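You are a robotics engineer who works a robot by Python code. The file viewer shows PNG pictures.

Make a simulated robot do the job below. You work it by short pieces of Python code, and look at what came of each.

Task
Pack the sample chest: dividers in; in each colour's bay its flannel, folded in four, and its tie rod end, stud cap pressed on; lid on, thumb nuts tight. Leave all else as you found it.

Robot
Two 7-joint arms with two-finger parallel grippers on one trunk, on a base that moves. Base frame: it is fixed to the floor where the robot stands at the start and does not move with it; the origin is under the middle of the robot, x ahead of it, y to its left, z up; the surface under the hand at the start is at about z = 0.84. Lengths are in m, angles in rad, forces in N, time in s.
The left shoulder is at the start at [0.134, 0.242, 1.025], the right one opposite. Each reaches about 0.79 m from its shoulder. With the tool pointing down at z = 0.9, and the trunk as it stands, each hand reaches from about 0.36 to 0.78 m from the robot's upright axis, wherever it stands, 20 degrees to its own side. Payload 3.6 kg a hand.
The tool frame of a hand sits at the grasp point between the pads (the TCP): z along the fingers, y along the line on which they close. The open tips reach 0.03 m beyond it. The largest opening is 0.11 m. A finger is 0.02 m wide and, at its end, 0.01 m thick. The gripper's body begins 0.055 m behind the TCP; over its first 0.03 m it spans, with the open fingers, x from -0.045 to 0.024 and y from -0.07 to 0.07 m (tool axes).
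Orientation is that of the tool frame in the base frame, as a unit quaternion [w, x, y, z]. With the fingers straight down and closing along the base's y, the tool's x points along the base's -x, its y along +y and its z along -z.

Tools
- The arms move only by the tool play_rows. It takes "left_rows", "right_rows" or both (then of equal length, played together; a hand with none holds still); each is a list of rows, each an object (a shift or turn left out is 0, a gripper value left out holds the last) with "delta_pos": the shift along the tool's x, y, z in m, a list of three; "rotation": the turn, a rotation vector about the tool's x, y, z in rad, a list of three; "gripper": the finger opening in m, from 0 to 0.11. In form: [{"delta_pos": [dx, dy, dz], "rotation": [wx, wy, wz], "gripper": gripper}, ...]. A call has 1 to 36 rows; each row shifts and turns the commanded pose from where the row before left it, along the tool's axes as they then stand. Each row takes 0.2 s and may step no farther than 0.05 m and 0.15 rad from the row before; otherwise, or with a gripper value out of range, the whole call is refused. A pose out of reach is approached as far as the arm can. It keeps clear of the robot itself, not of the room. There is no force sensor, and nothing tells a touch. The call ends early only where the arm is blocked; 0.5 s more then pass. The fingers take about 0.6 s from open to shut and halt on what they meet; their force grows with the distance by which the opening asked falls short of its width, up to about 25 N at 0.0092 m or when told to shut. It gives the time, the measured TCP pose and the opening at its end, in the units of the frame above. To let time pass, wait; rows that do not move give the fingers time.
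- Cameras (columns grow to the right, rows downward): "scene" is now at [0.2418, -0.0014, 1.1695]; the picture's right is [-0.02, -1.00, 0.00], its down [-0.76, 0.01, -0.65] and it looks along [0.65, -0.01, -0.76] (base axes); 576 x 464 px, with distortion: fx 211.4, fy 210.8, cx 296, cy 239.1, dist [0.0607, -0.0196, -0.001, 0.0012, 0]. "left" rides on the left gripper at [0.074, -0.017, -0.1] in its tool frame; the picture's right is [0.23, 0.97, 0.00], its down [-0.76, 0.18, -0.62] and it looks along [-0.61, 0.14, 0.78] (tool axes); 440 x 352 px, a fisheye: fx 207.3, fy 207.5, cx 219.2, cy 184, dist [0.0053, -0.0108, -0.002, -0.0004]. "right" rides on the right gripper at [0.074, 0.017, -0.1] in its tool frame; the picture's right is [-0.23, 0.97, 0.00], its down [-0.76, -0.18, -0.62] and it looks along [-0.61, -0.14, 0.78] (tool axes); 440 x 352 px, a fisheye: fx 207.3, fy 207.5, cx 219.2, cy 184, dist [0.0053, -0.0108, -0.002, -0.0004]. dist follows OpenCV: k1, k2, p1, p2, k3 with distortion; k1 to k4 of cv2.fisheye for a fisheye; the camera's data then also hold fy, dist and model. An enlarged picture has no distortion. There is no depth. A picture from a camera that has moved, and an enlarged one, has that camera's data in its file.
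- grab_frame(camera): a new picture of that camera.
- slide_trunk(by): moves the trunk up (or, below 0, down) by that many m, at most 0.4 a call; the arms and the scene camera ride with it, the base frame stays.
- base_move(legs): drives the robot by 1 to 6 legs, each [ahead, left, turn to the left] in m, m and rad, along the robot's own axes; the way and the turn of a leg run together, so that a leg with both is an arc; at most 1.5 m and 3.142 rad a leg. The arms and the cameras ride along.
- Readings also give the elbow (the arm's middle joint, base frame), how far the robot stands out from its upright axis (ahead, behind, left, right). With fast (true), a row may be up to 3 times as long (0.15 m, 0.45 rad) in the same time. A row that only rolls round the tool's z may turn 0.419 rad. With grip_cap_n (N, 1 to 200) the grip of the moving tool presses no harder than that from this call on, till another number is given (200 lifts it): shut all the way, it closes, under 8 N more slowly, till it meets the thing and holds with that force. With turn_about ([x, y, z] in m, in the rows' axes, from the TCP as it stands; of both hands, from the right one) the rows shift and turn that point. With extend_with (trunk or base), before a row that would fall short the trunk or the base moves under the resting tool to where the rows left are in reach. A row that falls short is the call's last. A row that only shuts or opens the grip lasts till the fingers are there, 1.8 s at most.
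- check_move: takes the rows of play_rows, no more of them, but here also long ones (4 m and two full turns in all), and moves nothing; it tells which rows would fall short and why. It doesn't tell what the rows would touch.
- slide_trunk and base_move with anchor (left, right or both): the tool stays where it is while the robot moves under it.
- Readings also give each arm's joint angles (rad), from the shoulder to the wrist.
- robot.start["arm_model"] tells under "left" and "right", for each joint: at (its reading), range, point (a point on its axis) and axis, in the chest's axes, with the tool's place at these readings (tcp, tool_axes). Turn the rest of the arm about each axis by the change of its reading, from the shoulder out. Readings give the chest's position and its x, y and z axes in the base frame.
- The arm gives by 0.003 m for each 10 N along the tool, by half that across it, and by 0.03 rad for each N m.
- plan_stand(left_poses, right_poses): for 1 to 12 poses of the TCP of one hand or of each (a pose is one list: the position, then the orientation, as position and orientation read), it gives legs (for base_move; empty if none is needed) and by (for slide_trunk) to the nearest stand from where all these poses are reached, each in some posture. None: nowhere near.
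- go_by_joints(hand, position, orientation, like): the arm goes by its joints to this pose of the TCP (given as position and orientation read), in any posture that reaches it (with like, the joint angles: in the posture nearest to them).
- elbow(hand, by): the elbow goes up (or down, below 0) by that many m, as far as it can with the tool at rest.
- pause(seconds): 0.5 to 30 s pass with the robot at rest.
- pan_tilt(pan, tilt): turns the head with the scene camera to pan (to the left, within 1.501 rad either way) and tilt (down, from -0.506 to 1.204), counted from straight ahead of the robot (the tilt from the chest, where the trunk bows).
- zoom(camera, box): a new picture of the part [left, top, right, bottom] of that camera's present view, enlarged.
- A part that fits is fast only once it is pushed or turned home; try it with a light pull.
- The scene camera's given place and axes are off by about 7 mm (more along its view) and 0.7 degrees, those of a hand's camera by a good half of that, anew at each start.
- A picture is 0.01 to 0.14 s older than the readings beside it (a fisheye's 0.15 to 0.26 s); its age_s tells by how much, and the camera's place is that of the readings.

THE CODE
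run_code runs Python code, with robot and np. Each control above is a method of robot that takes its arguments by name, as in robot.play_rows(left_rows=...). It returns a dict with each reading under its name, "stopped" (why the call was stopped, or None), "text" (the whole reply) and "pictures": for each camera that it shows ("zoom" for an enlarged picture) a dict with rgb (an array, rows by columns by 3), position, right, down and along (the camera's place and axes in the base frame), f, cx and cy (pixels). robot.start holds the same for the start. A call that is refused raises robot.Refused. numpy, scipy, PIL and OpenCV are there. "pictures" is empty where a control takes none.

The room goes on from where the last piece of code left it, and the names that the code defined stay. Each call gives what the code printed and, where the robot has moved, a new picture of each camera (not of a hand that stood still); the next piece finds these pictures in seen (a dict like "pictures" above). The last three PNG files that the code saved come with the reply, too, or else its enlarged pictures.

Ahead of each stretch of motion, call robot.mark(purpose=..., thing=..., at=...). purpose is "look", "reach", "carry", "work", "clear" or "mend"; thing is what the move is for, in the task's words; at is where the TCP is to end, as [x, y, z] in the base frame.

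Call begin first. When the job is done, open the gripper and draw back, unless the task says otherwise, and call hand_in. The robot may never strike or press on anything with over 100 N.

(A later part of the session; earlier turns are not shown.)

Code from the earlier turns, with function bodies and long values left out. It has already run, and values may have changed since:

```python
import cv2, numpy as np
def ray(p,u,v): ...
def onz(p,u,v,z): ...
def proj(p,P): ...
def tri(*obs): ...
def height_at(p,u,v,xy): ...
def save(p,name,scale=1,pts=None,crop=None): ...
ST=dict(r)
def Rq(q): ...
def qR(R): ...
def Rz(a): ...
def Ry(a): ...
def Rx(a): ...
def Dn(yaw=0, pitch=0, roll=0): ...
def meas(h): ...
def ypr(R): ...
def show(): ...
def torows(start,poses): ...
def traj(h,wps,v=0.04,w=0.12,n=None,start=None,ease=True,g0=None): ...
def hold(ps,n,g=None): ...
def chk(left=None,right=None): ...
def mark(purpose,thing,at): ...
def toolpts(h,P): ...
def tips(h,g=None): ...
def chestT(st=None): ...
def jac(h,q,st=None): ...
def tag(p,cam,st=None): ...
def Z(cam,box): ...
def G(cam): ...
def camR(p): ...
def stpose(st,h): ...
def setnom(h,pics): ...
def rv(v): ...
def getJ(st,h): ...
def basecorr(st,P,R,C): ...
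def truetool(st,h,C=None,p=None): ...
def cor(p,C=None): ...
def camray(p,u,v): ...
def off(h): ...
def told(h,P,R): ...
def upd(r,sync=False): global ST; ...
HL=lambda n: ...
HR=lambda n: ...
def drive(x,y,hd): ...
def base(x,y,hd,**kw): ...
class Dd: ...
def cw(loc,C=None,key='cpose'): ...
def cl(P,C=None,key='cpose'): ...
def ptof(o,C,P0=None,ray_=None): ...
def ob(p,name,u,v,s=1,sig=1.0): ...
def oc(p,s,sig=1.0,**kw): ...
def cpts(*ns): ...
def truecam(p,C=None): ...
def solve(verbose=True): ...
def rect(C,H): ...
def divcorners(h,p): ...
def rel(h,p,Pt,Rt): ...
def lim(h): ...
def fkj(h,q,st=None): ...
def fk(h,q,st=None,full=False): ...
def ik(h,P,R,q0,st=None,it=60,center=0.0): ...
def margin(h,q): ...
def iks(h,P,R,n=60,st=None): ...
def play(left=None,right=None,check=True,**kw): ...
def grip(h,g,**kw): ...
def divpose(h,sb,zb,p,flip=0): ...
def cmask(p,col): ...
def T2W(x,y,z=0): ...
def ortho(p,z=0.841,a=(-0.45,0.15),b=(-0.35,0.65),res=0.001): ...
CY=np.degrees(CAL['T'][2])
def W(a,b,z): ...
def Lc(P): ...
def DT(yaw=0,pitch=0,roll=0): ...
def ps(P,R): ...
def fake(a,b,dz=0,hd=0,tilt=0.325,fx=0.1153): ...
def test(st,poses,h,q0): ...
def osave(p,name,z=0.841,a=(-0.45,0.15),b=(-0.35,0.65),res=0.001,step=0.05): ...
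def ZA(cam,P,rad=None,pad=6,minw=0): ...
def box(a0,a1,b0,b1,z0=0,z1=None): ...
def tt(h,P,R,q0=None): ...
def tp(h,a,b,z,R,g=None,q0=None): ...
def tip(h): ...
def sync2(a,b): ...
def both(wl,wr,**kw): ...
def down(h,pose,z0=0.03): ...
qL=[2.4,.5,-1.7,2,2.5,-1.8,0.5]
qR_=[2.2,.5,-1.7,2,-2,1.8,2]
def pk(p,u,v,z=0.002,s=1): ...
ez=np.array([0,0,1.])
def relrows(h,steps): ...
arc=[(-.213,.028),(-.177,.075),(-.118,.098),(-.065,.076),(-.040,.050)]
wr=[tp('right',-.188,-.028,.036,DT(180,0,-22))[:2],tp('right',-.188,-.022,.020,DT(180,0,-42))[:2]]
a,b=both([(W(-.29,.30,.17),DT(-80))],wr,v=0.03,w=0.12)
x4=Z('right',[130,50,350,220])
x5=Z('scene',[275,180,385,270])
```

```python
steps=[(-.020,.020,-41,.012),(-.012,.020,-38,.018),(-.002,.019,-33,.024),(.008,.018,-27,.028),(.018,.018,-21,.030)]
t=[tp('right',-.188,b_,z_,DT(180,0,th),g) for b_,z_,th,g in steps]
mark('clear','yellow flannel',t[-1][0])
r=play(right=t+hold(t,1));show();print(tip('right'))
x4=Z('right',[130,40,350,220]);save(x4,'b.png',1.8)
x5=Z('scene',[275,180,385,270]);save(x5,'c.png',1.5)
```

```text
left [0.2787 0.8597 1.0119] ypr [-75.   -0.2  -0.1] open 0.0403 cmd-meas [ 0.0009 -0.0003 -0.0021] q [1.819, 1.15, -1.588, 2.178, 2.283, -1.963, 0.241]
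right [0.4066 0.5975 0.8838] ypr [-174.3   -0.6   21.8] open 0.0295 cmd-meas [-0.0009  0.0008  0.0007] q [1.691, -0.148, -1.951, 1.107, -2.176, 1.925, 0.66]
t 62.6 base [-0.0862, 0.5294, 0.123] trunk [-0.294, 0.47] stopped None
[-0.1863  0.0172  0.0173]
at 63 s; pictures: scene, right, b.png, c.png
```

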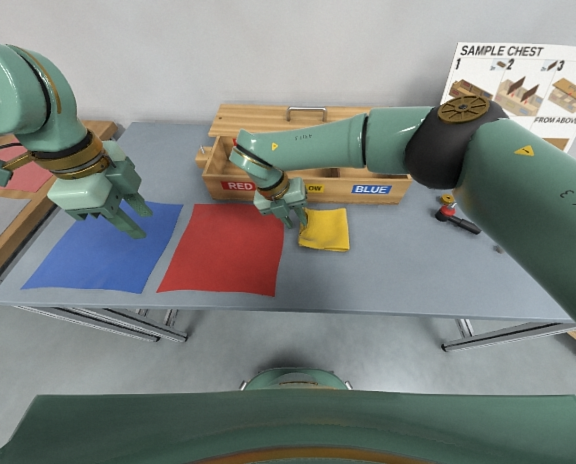

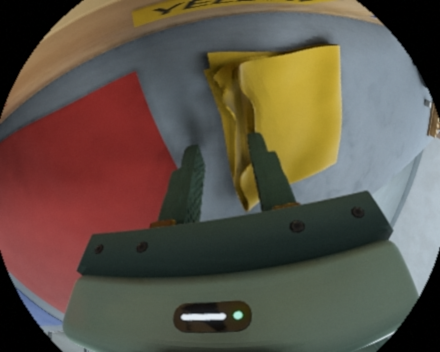

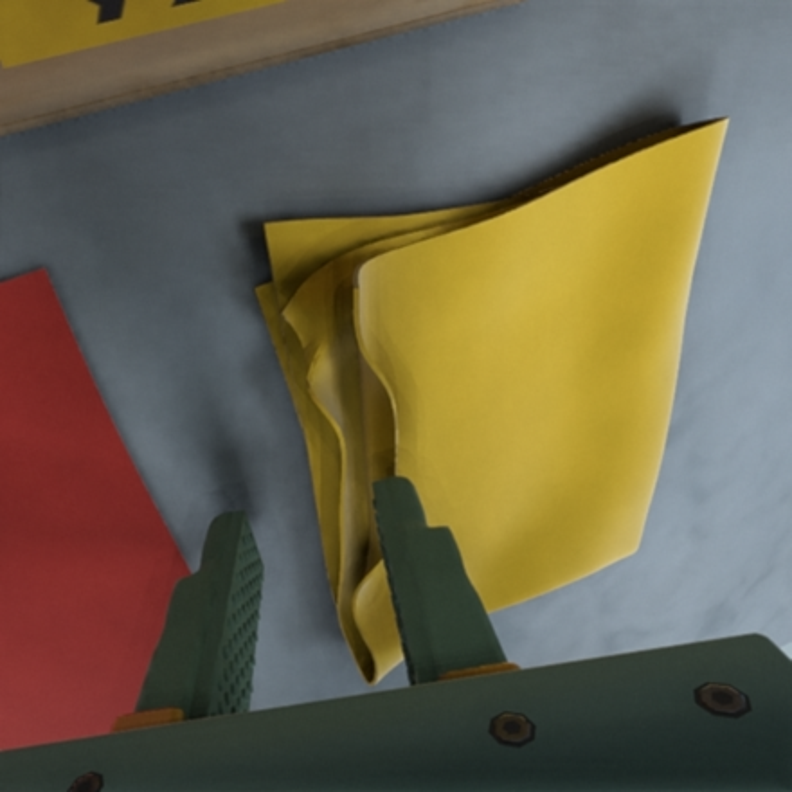

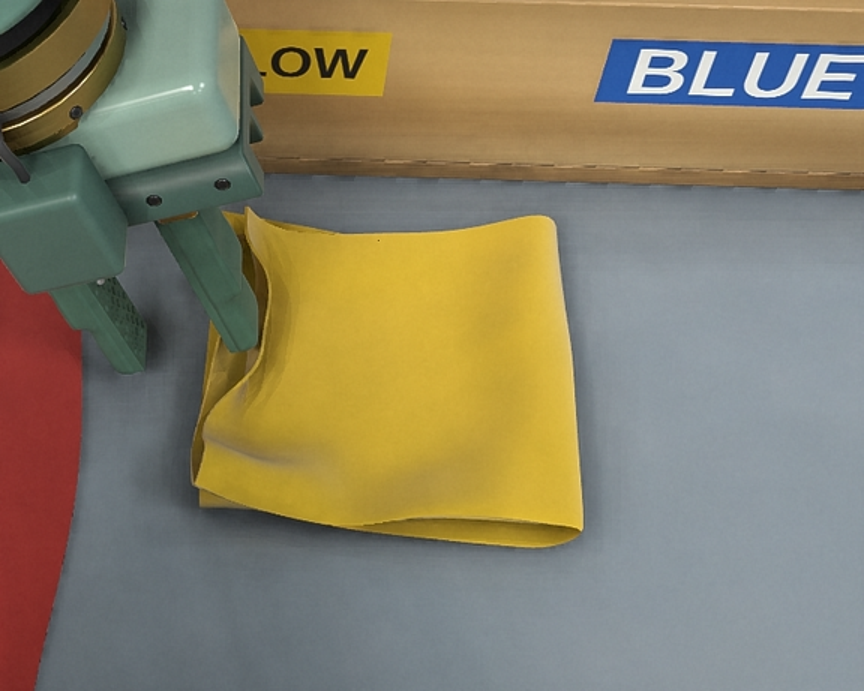

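```python
g3=tp('right',-.190,-.005,0.0005,DT(180,0,-6),0.042)
wr=[tp('right',-.188,.014,.042,DT(180,0,-15),0.036),(g3[0]+ez*.04,g3[1],0.042)]
mark('reach','yellow flannel',g3[0])
r=play(right=traj('right',wr,v=0.02,ease=False)+[(g3[0]+ez*z,g3[1],0.042) for z in(.024,.01,.003,0)]);show();print(tip('right'))
x4=Z('right',[130,40,350,220]);save(x4,'b.png',1.8)
x5=Z('scene',[275,180,385,270]);save(x5,'c.png',1.5)
```

```text
left [0.2783 0.8594 1.0121] ypr [-75.   -0.2  -0.1] open 0.0403 cmd-meas [ 0.0013  0.     -0.0023] q [1.817, 1.148, -1.588, 2.176, 2.281, -1.963, 0.239]
right [0.4064 0.5672 0.8711] ypr [-174.1   -0.4    6.4] open 0.0412 cmd-meas [-0.0007  0.0009 -0.0028] q [1.618, 0.145, -1.803, 1.405, -2.192, 1.698, 0.792]
t 64.3 base [-0.0862, 0.5294, 0.123] trunk [-0.294, 0.47] stopped None
[-0.1885 -0.0055  0.0033]
at 64 s; pictures: scene, right, b.png, c.png
```

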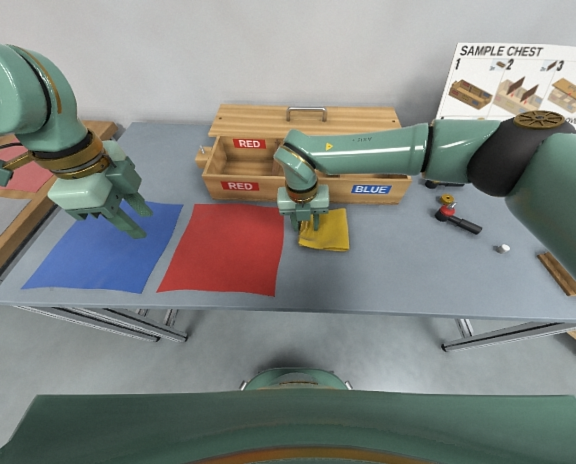

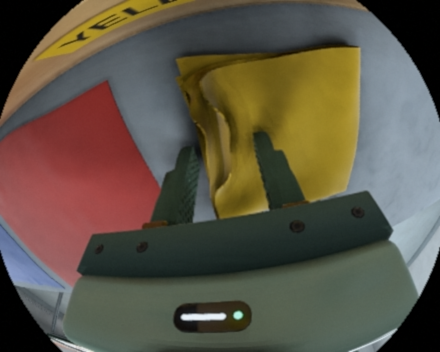

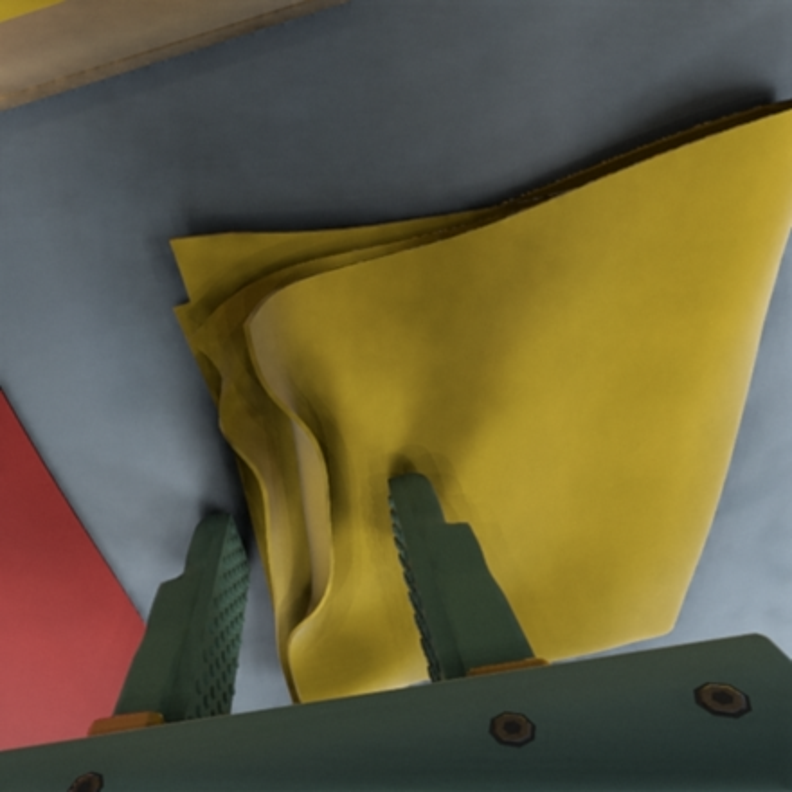

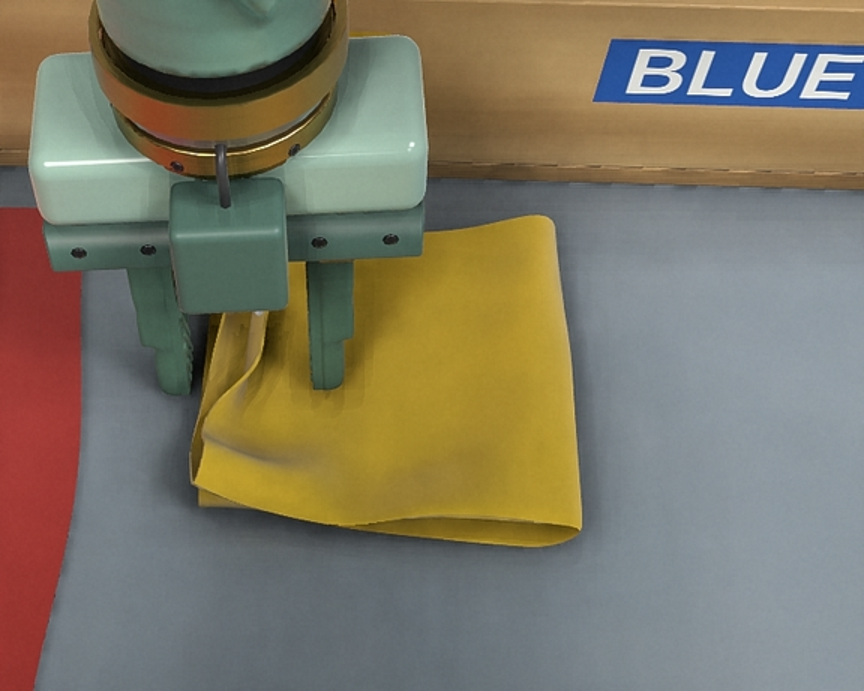

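```python
mark('work','yellow flannel',g3[0])
r=play(right=[(g3[0],g3[1],g) for g in(.024,0,0)],check=False);show();print(tip('right'))
x4=Z('right',[130,40,350,220]);save(x4,'b.png',1.8)
x5=Z('scene',[275,180,385,270]);save(x5,'c.png',1.5)
def fake(a,b,hd=0,dz=0):
    tilt=0.1555-dz*1.14;fx=0.366*np.sin(tilt)
    o=W(a,b,0);R=Rz(CY+hd);c=np.array([o[0],o[1],0])+R@np.array([fx,0.0,1.18+dz])
    return {'chest position':c,'chest axes':(R@Ry(np.degrees(tilt))).T}
def tst(st,h,q0,poses):
    out=[];q=q0
    for (a_,b_,z_),R_ in poses:
        best=None
        for qq in(q,q0):
            q1,e=ik(h,W(a_,b_,z_)-0.03*R_[:,2],R_,qq,st,it=100,center=0.2)
            if best is None or e<best[1]-1e-3: best=(q1,e)
        q,e=best;out.append('%.3f/%.2f/%.2f'%(e,margin(h,q),q[3]))
    return out
for a_ in(-.66,-.645,-.63,-.615):
    st=fake(a_,0.19)
    print(a_,'R bay',tst(st,'right',[1.8,.3,-1.9,.8,-1.9,1.8,.3],[((0,-.04,.215),DT(180)),((0,-.04,.12),DT(180)),((0,.045,.02),DT(180))]),
      'R near',tst(st,'right',qR_,[((-.363,.077,0),DT(90)),((-.35,.077,.03),DT(90))]),'L near',tst(st,'left',qL,[((-.359,.311,0),DT(-90)),((-.35,.311,.03),DT(-90))]))
```

```text
left [0.2783 0.8599 1.012 ] ypr [-75.   -0.2  -0.1] open 0.0403 cmd-meas [ 0.0013 -0.0005 -0.0022] q [1.817, 1.148, -1.588, 2.176, 2.283, -1.963, 0.239]
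right [0.4062 0.5678 0.8708] ypr [-174.1   -0.3    6.8] open 0.0077 cmd-meas [-0.0005  0.0003 -0.0025] q [1.62, 0.14, -1.806, 1.401, -2.19, 1.703, 0.789]
t 70.1 base [-0.0862, 0.5294, 0.123] trunk [-0.294, 0.47] stopped None
[-0.1887 -0.0051  0.003 ]
-0.66 R bay ['0.000/0.53/0.56', '0.000/0.65/0.69', '0.000/0.35/0.39'] R near ['0.000/0.15/2.37', '0.000/0.15/2.37'] L near ['0.000/0.15/2.37', '0.000/0.13/2.38']
-0.645 R bay ['0.000/0.65/0.77', '0.000/0.69/0.86', '0.000/0.55/0.67'] R near ['0.000/0.10/2.41', '0.000/0.10/2.41'] L near ['0.000/0.10/2.41', '0.000/0.09/2.43']
-0.63 R bay ['0.000/0.66/0.93', '0.000/0.69/1.00', '0.000/0.62/0.85'] R near ['0.000/0.06/2.45', '0.000/0.05/2.46'] L near ['0.000/0.06/2.46', '0.000/0.04/2.47']
-0.615 R bay ['0.000/0.67/1.05', '0.000/0.70/1.12', '0.000/0.68/0.98'] R near ['0.000/0.02/2.49', '0.000/0.01/2.50'] L near ['0.000/0.02/2.50', '0.007/0.01/2.50']
at 70 s; pictures: scene, right, b.png, c.png
```

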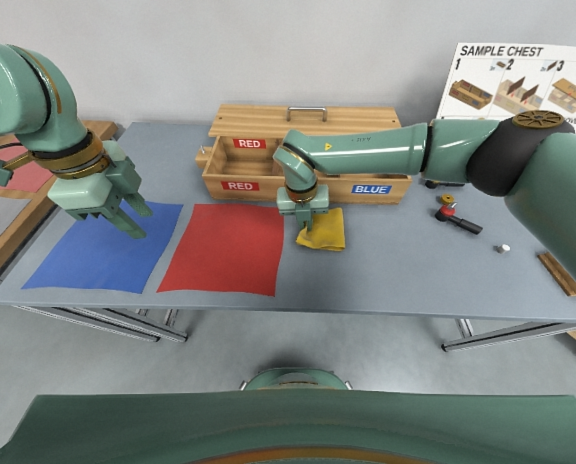

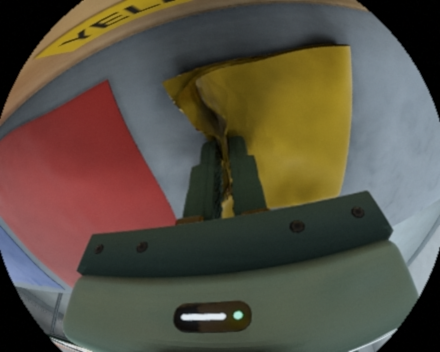

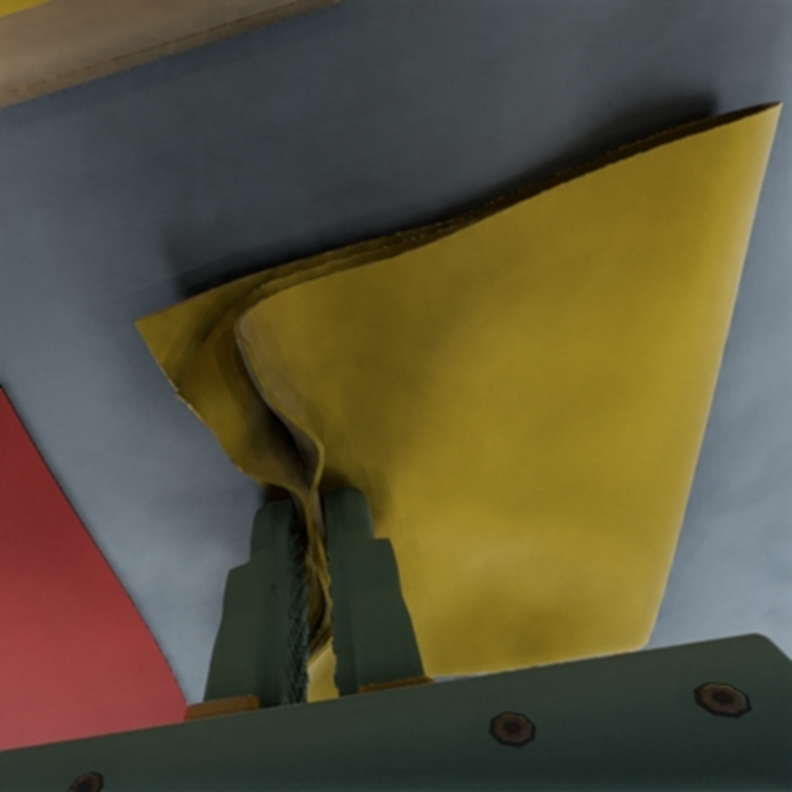

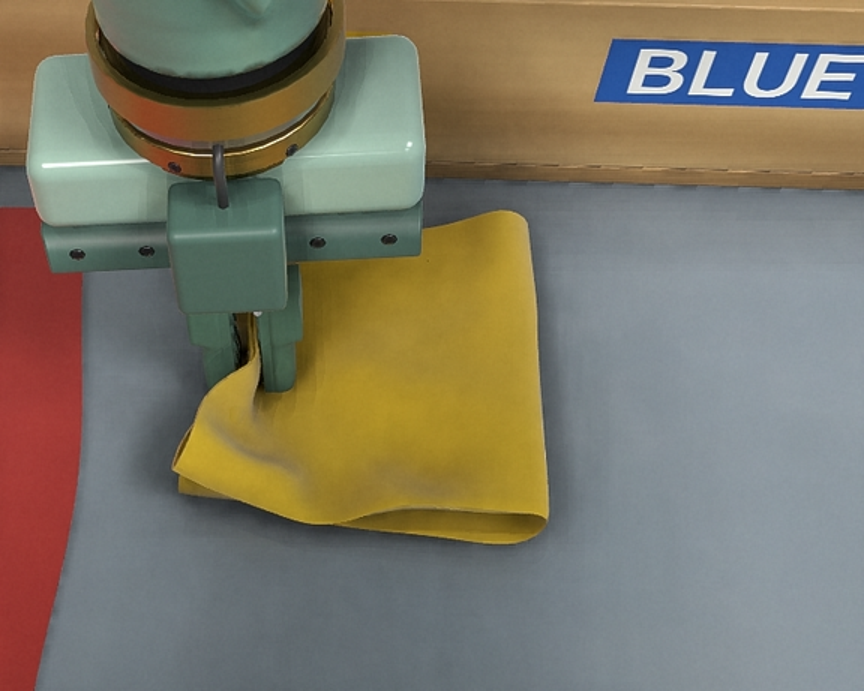

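```python
wr=[tp('right',-.189,-.014,.04,DT(180,0,-4))[:2],tp('right',-.188,-.06,.10,DT(180))[:2],tp('right',-.18,-.13,.17,DT(180))[:2],tp('right',-.16,-.20,.215,DT(180))[:2]]
mark('carry','yellow flannel',wr[-1][0])
r=play(right=traj('right',wr,v=0.028));show();print(tip('right'))
x4=Z('right',[130,40,350,220]);save(x4,'b.png',1.8)
x5=ZA('scene',box(-.24,-.08,-.23,-.17,.08,.23));save(x5,'c.png',1.5)
```

```text
left [0.2788 0.8598 1.0118] ypr [-75.   -0.2  -0.1] open 0.0403 cmd-meas [ 0.0008 -0.0004 -0.002 ] q [1.819, 1.148, -1.588, 2.176, 2.283, -1.963, 0.239]
right [0.4546 0.3734 1.0836] ypr [-174.3    0.     0.7] open 0.0037 cmd-meas [ 0.0003  0.0006 -0.0012] q [2.065, 0.719, -1.747, 1.635, -1.97, 1.974, 0.274]
t 73.0 base [-0.0862, 0.5294, 0.123] trunk [-0.294, 0.47] stopped None
[-0.1589 -0.2001  0.2162]
at 73 s; pictures: scene, right, b.png, c.png
```

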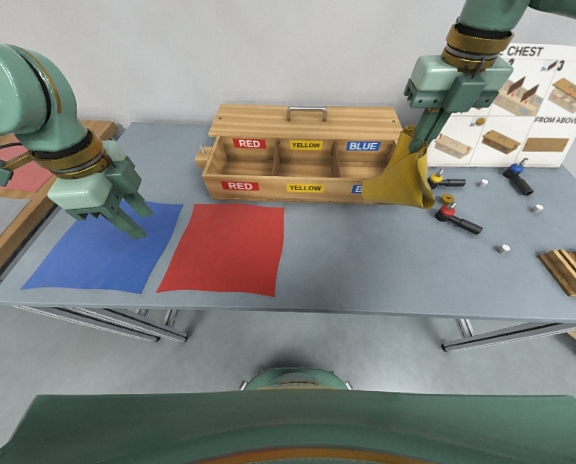

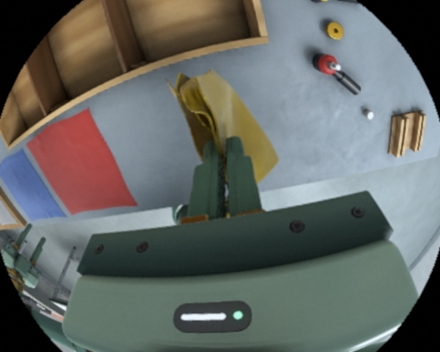

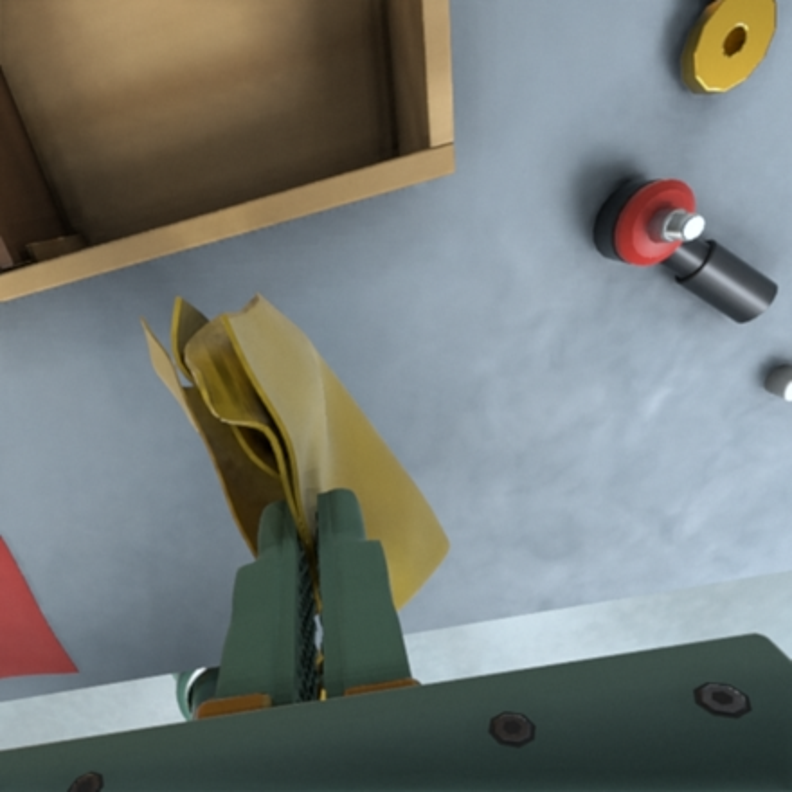

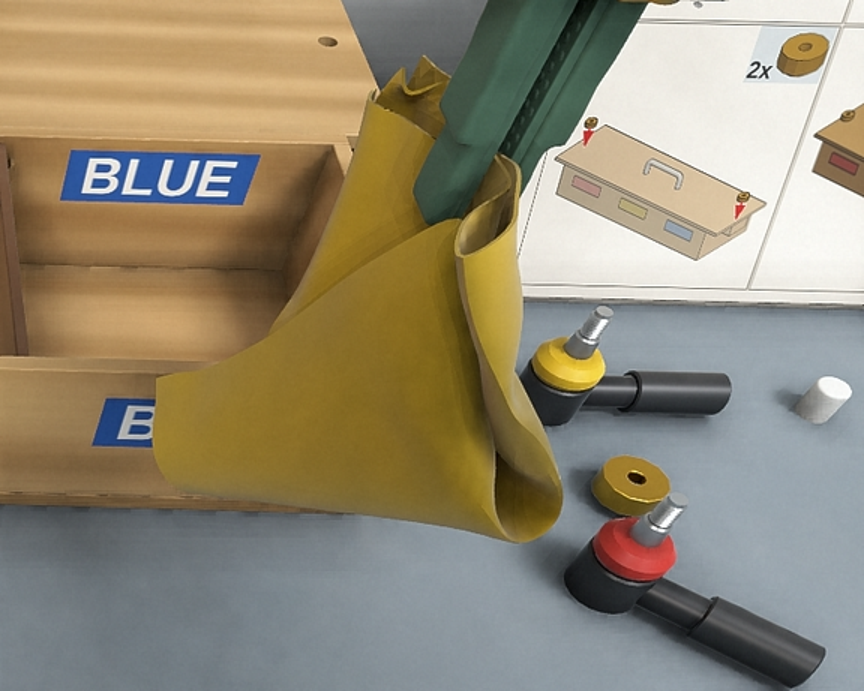

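```python
x4=Z('right',[160,60,290,190]);save(x4,'a.png',2)
x5=Z('scene',[350,115,450,220]);save(x5,'b.png',2)
x6=G('left');save(x6,'c.png',2,proj(cor(x6),[W(-.16,-.2,.15)]))
print(robot.grab_frame(camera='right')['text'][:600])
```

```text
taken
at 73 s; pictures: a.png, b.png, c.png
```

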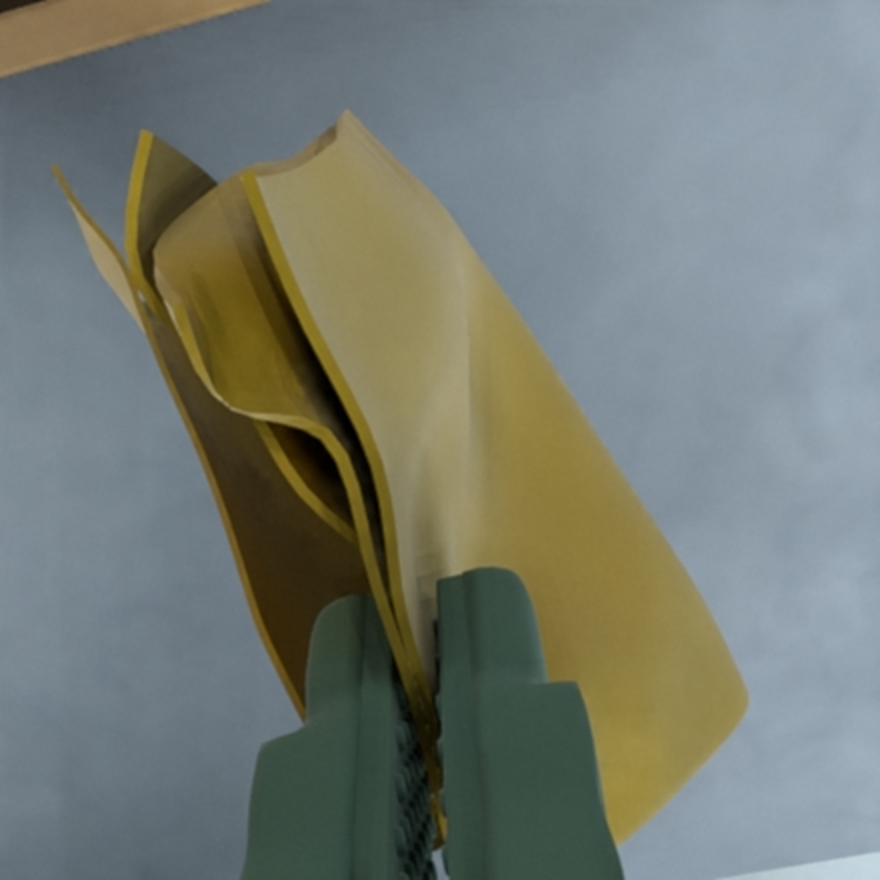

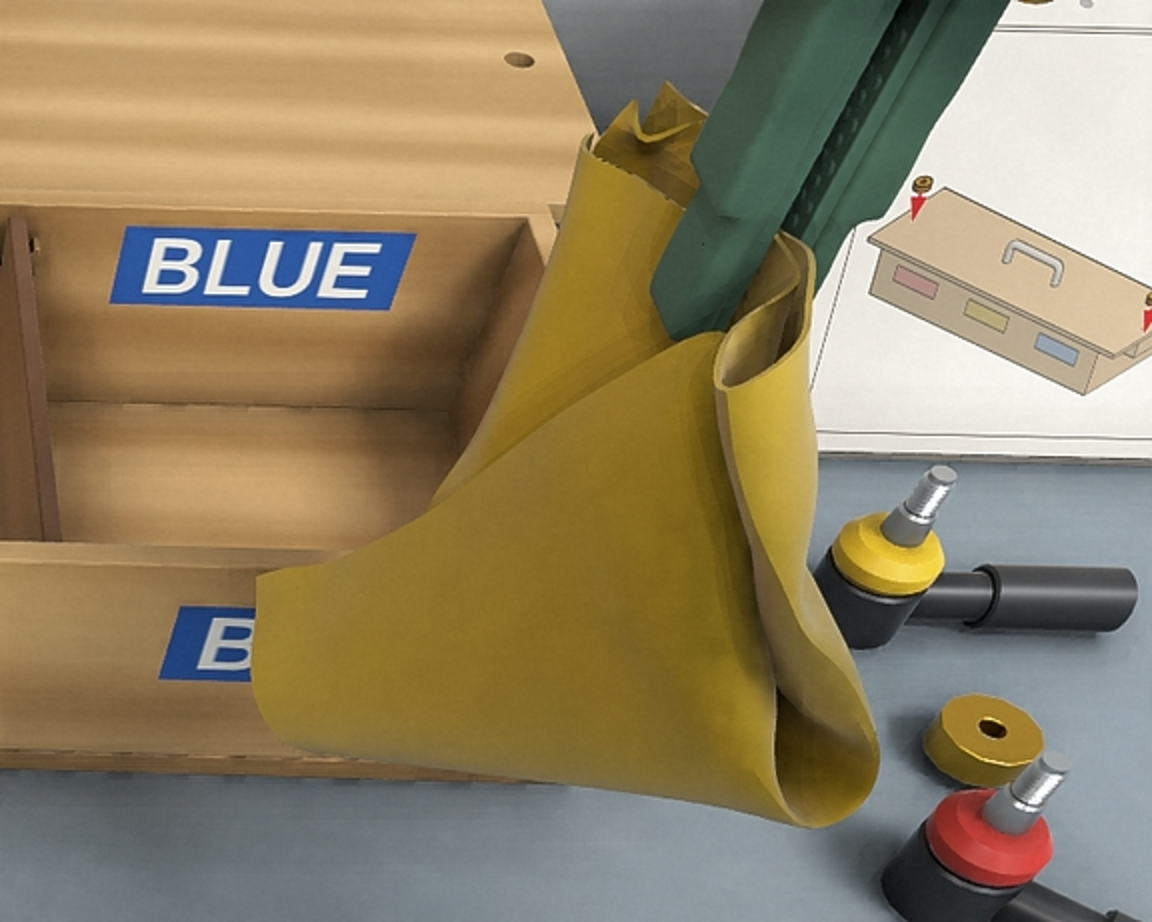

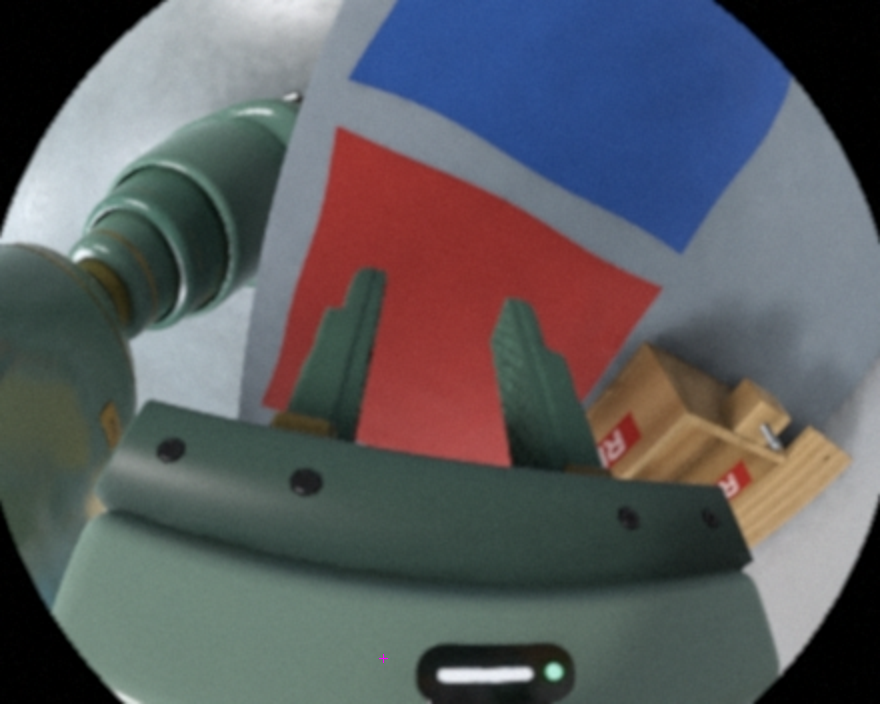

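```python
r=robot.pause(seconds=0.8);upd(r);show()
x4=Z('right',[160,60,290,190]);save(x4,'a.png',2)
x5=Z('scene',[350,115,450,260]);save(x5,'b.png',2)
```

```text
left [0.2791 0.8598 1.0119] ypr [-75.   -0.2  -0.1] open 0.0403 cmd-meas [ 0.0005 -0.0004 -0.0021] q [1.819, 1.148, -1.588, 2.176, 2.283, -1.963, 0.239]
right [0.4545 0.3736 1.0835] ypr [-174.3    0.     0.7] open 0.0037 cmd-meas [ 0.0004  0.0004 -0.0011] q [2.065, 0.719, -1.745, 1.637, -1.97, 1.974, 0.276]
t 74.2 base [-0.0862, 0.5294, 0.123] trunk [-0.294, 0.47] stopped None
at 75 s; pictures: scene, a.png, b.png
```

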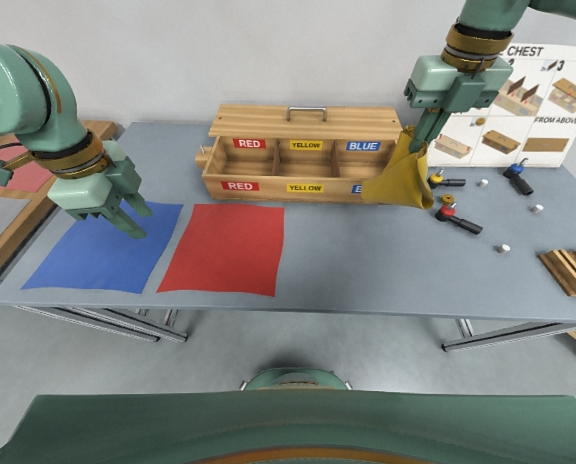

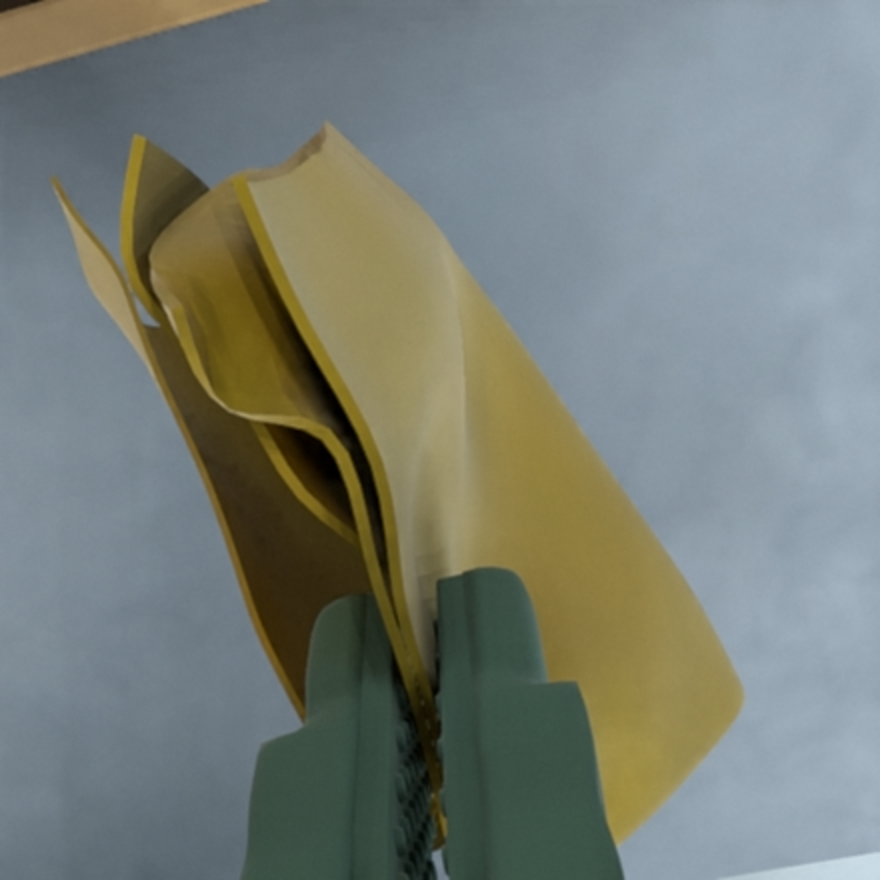

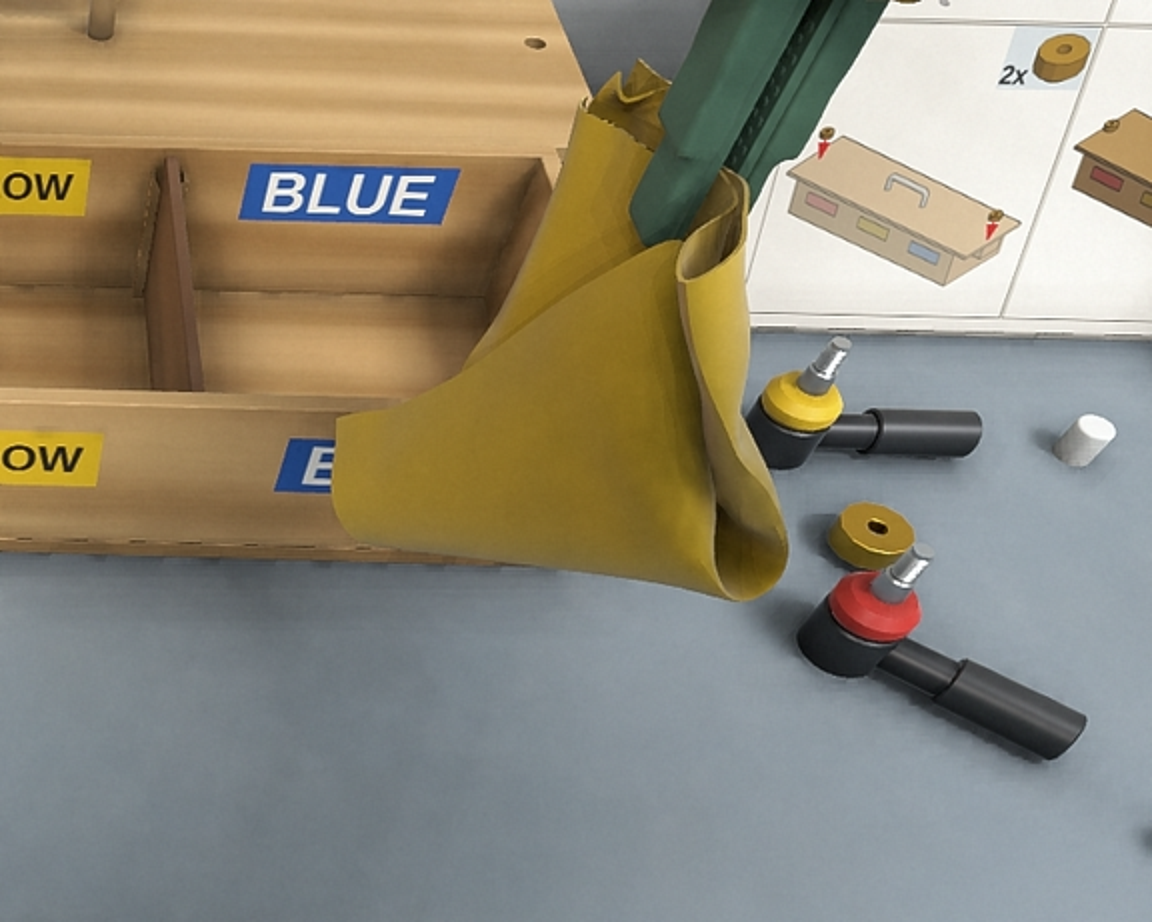

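```python
def TRI(*obs):
    X,e=tri(*[(cor(p),(u+.5)/s-.5,(v+.5)/s-.5) for p,u,v,s in obs]);return Lc(X).round(4),e
print('far bottom',TRI((x4,326,123,2),(x5,336,418,2)))
print('near bottom',TRI((x4,745,695,2),(x5,785,575,2)))
print('top far, layer4',TRI((x4,240,176,2),(x5,641,60,2)))
print('top far, layer1',TRI((x4,52,177,2),(x5,585,100,2)),TRI((x4,52,177,2),(x5,336,418,2)))
print('top far, layer2',TRI((x4,136,135,2),(x5,585,100,2)),TRI((x4,136,135,2),(x5,620,75,2)))
save(x5,'b.png',2,proj(cor(x5),box(-.22,-.10,-.2,-.2,.11,.23)))
```

```text
far bottom (array([-0.1055, -0.1661,  0.0849]), [0.0268, 0.0268])
near bottom (array([-0.2244, -0.2521,  0.1403]), [0.0007, 0.0007])
top far, layer4 (array([-0.1009, -0.1954,  0.2351]), [0.0002, 0.0002])
top far, layer1 (array([-0.1003, -0.1799,  0.2235]), [0.0038, 0.0038]) (array([-0.11  , -0.1381,  0.0972]), [0.002, 0.002])
top far, layer2 (array([-0.0975, -0.1849,  0.2202]), [0.0004, 0.0004]) (array([-0.0979, -0.1893,  0.2298]), [0.003, 0.003])
at 75 s; pictures: b.png
```

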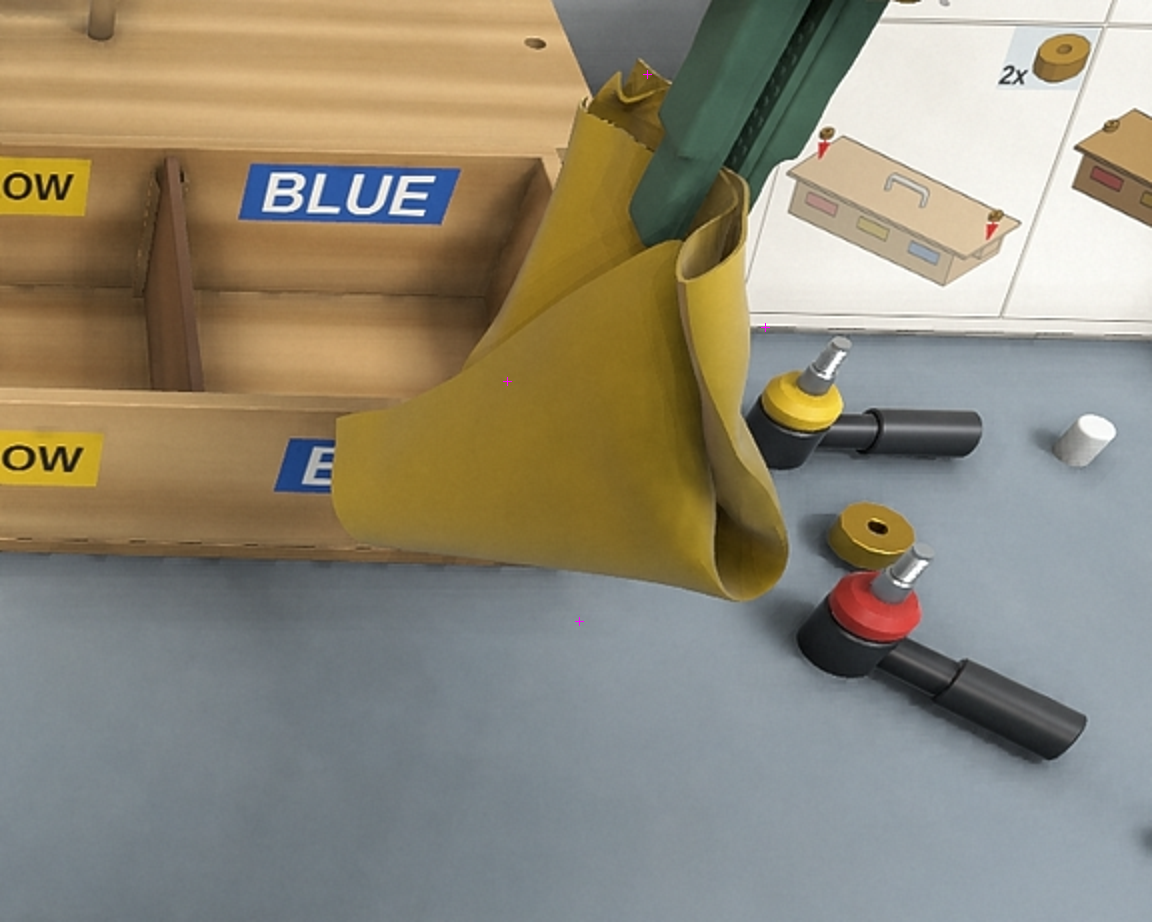

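```python
wr=[tp('right',-.195,-.13,.17,DT(180))[:2],tp('right',-.205,-.105,.122,DT(180))[:2],tp('right',-.205,-.13,.102,DT(180))[:2],tp('right',-.205,-.165,.094,DT(180))[:2]]
mark('mend','yellow flannel',tp('right',-.205,-.08,.015,DT(180))[0])
r=play(right=traj('right',wr,v=0.022));show();print(tip('right'))
x4=Z('right',[110,40,330,220]);save(x4,'a.png',2)
x5=ZA('scene',box(-.29,-.12,-.24,-.02,.0,.11));save(x5,'b.png',1.5)
```

```text
left [0.279  0.8599 1.0118] ypr [-75.   -0.2  -0.1] open 0.0403 cmd-meas [ 0.0006 -0.0005 -0.002 ] q [1.817, 1.15, -1.588, 2.176, 2.283, -1.963, 0.239]
right [0.4055 0.4038 0.9622] ypr [-174.2   -0.1    0.6] open 0.0037 cmd-meas [ 0.0005  0.0008 -0.0006] q [1.799, 0.735, -1.742, 1.878, -2.096, 1.74, 0.623]
t 77.7 base [-0.0862, 0.5294, 0.123] trunk [-0.294, 0.47] stopped None
[-0.2042 -0.1654  0.0946]
at 78 s; pictures: scene, right, a.png, b.png
```

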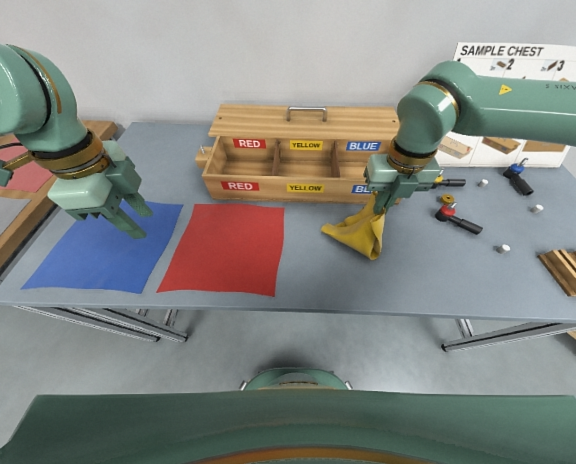

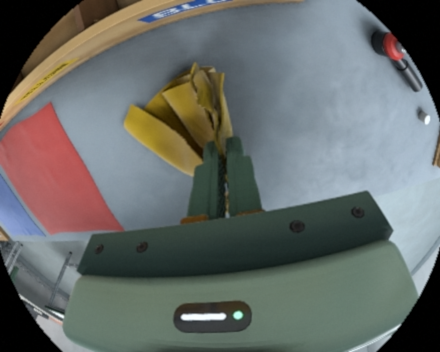

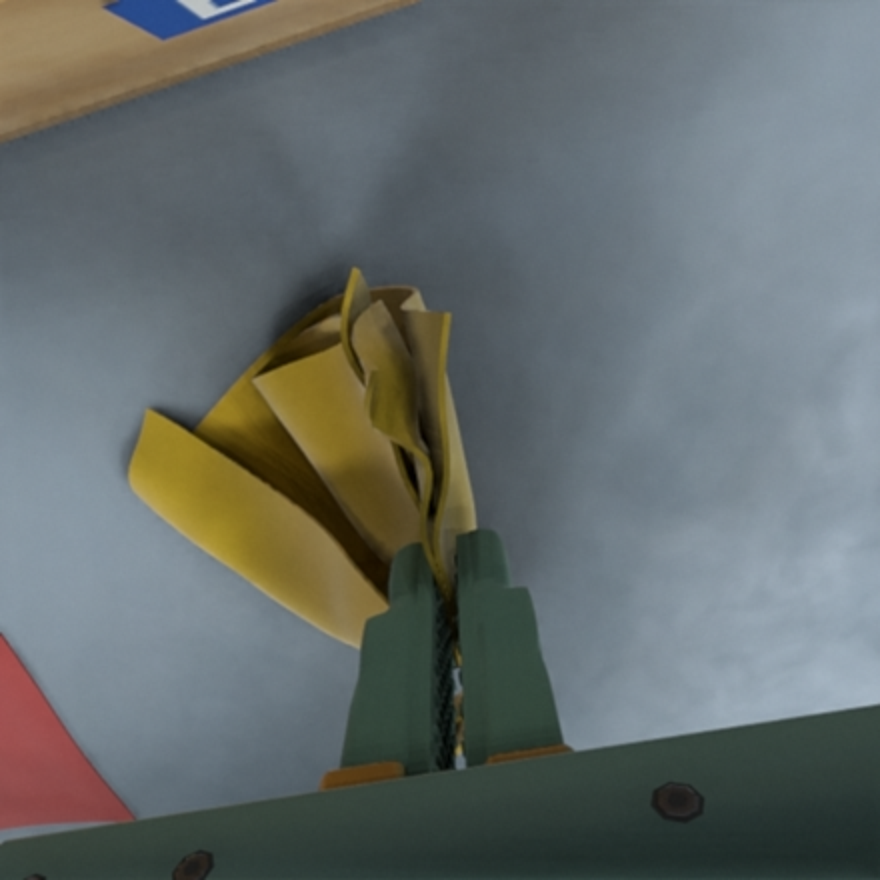

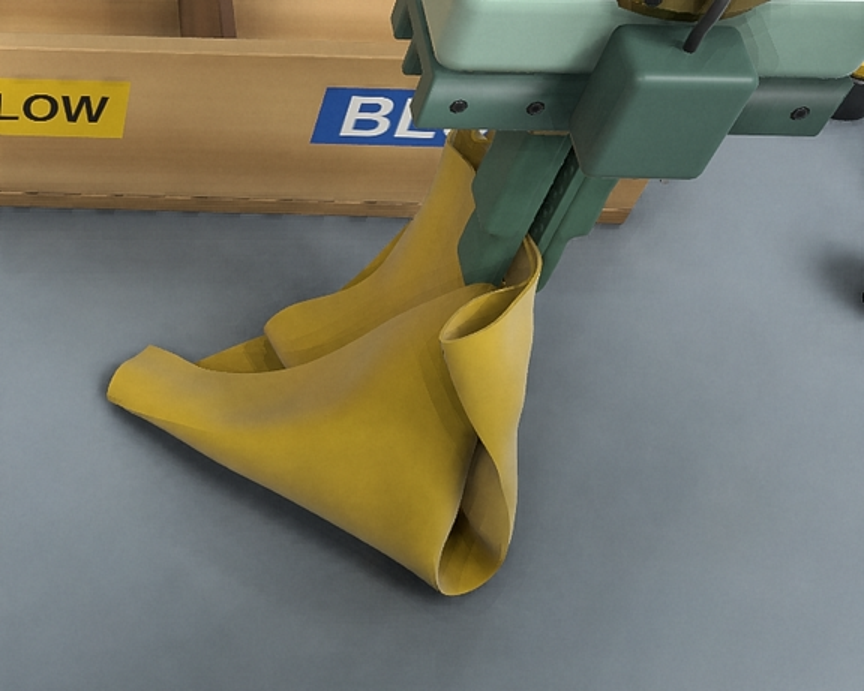

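```python
x4=Z('right',[115,55,235,175]);save(x4,'a.png',2.4)
x5=Z('scene',[315,190,395,265]);save(x5,'b.png',2)
x6=Z('right',[165,55,235,125]);save(x6,'c.png',2)
```

```text
at 78 s; pictures: a.png, b.png, c.png
```

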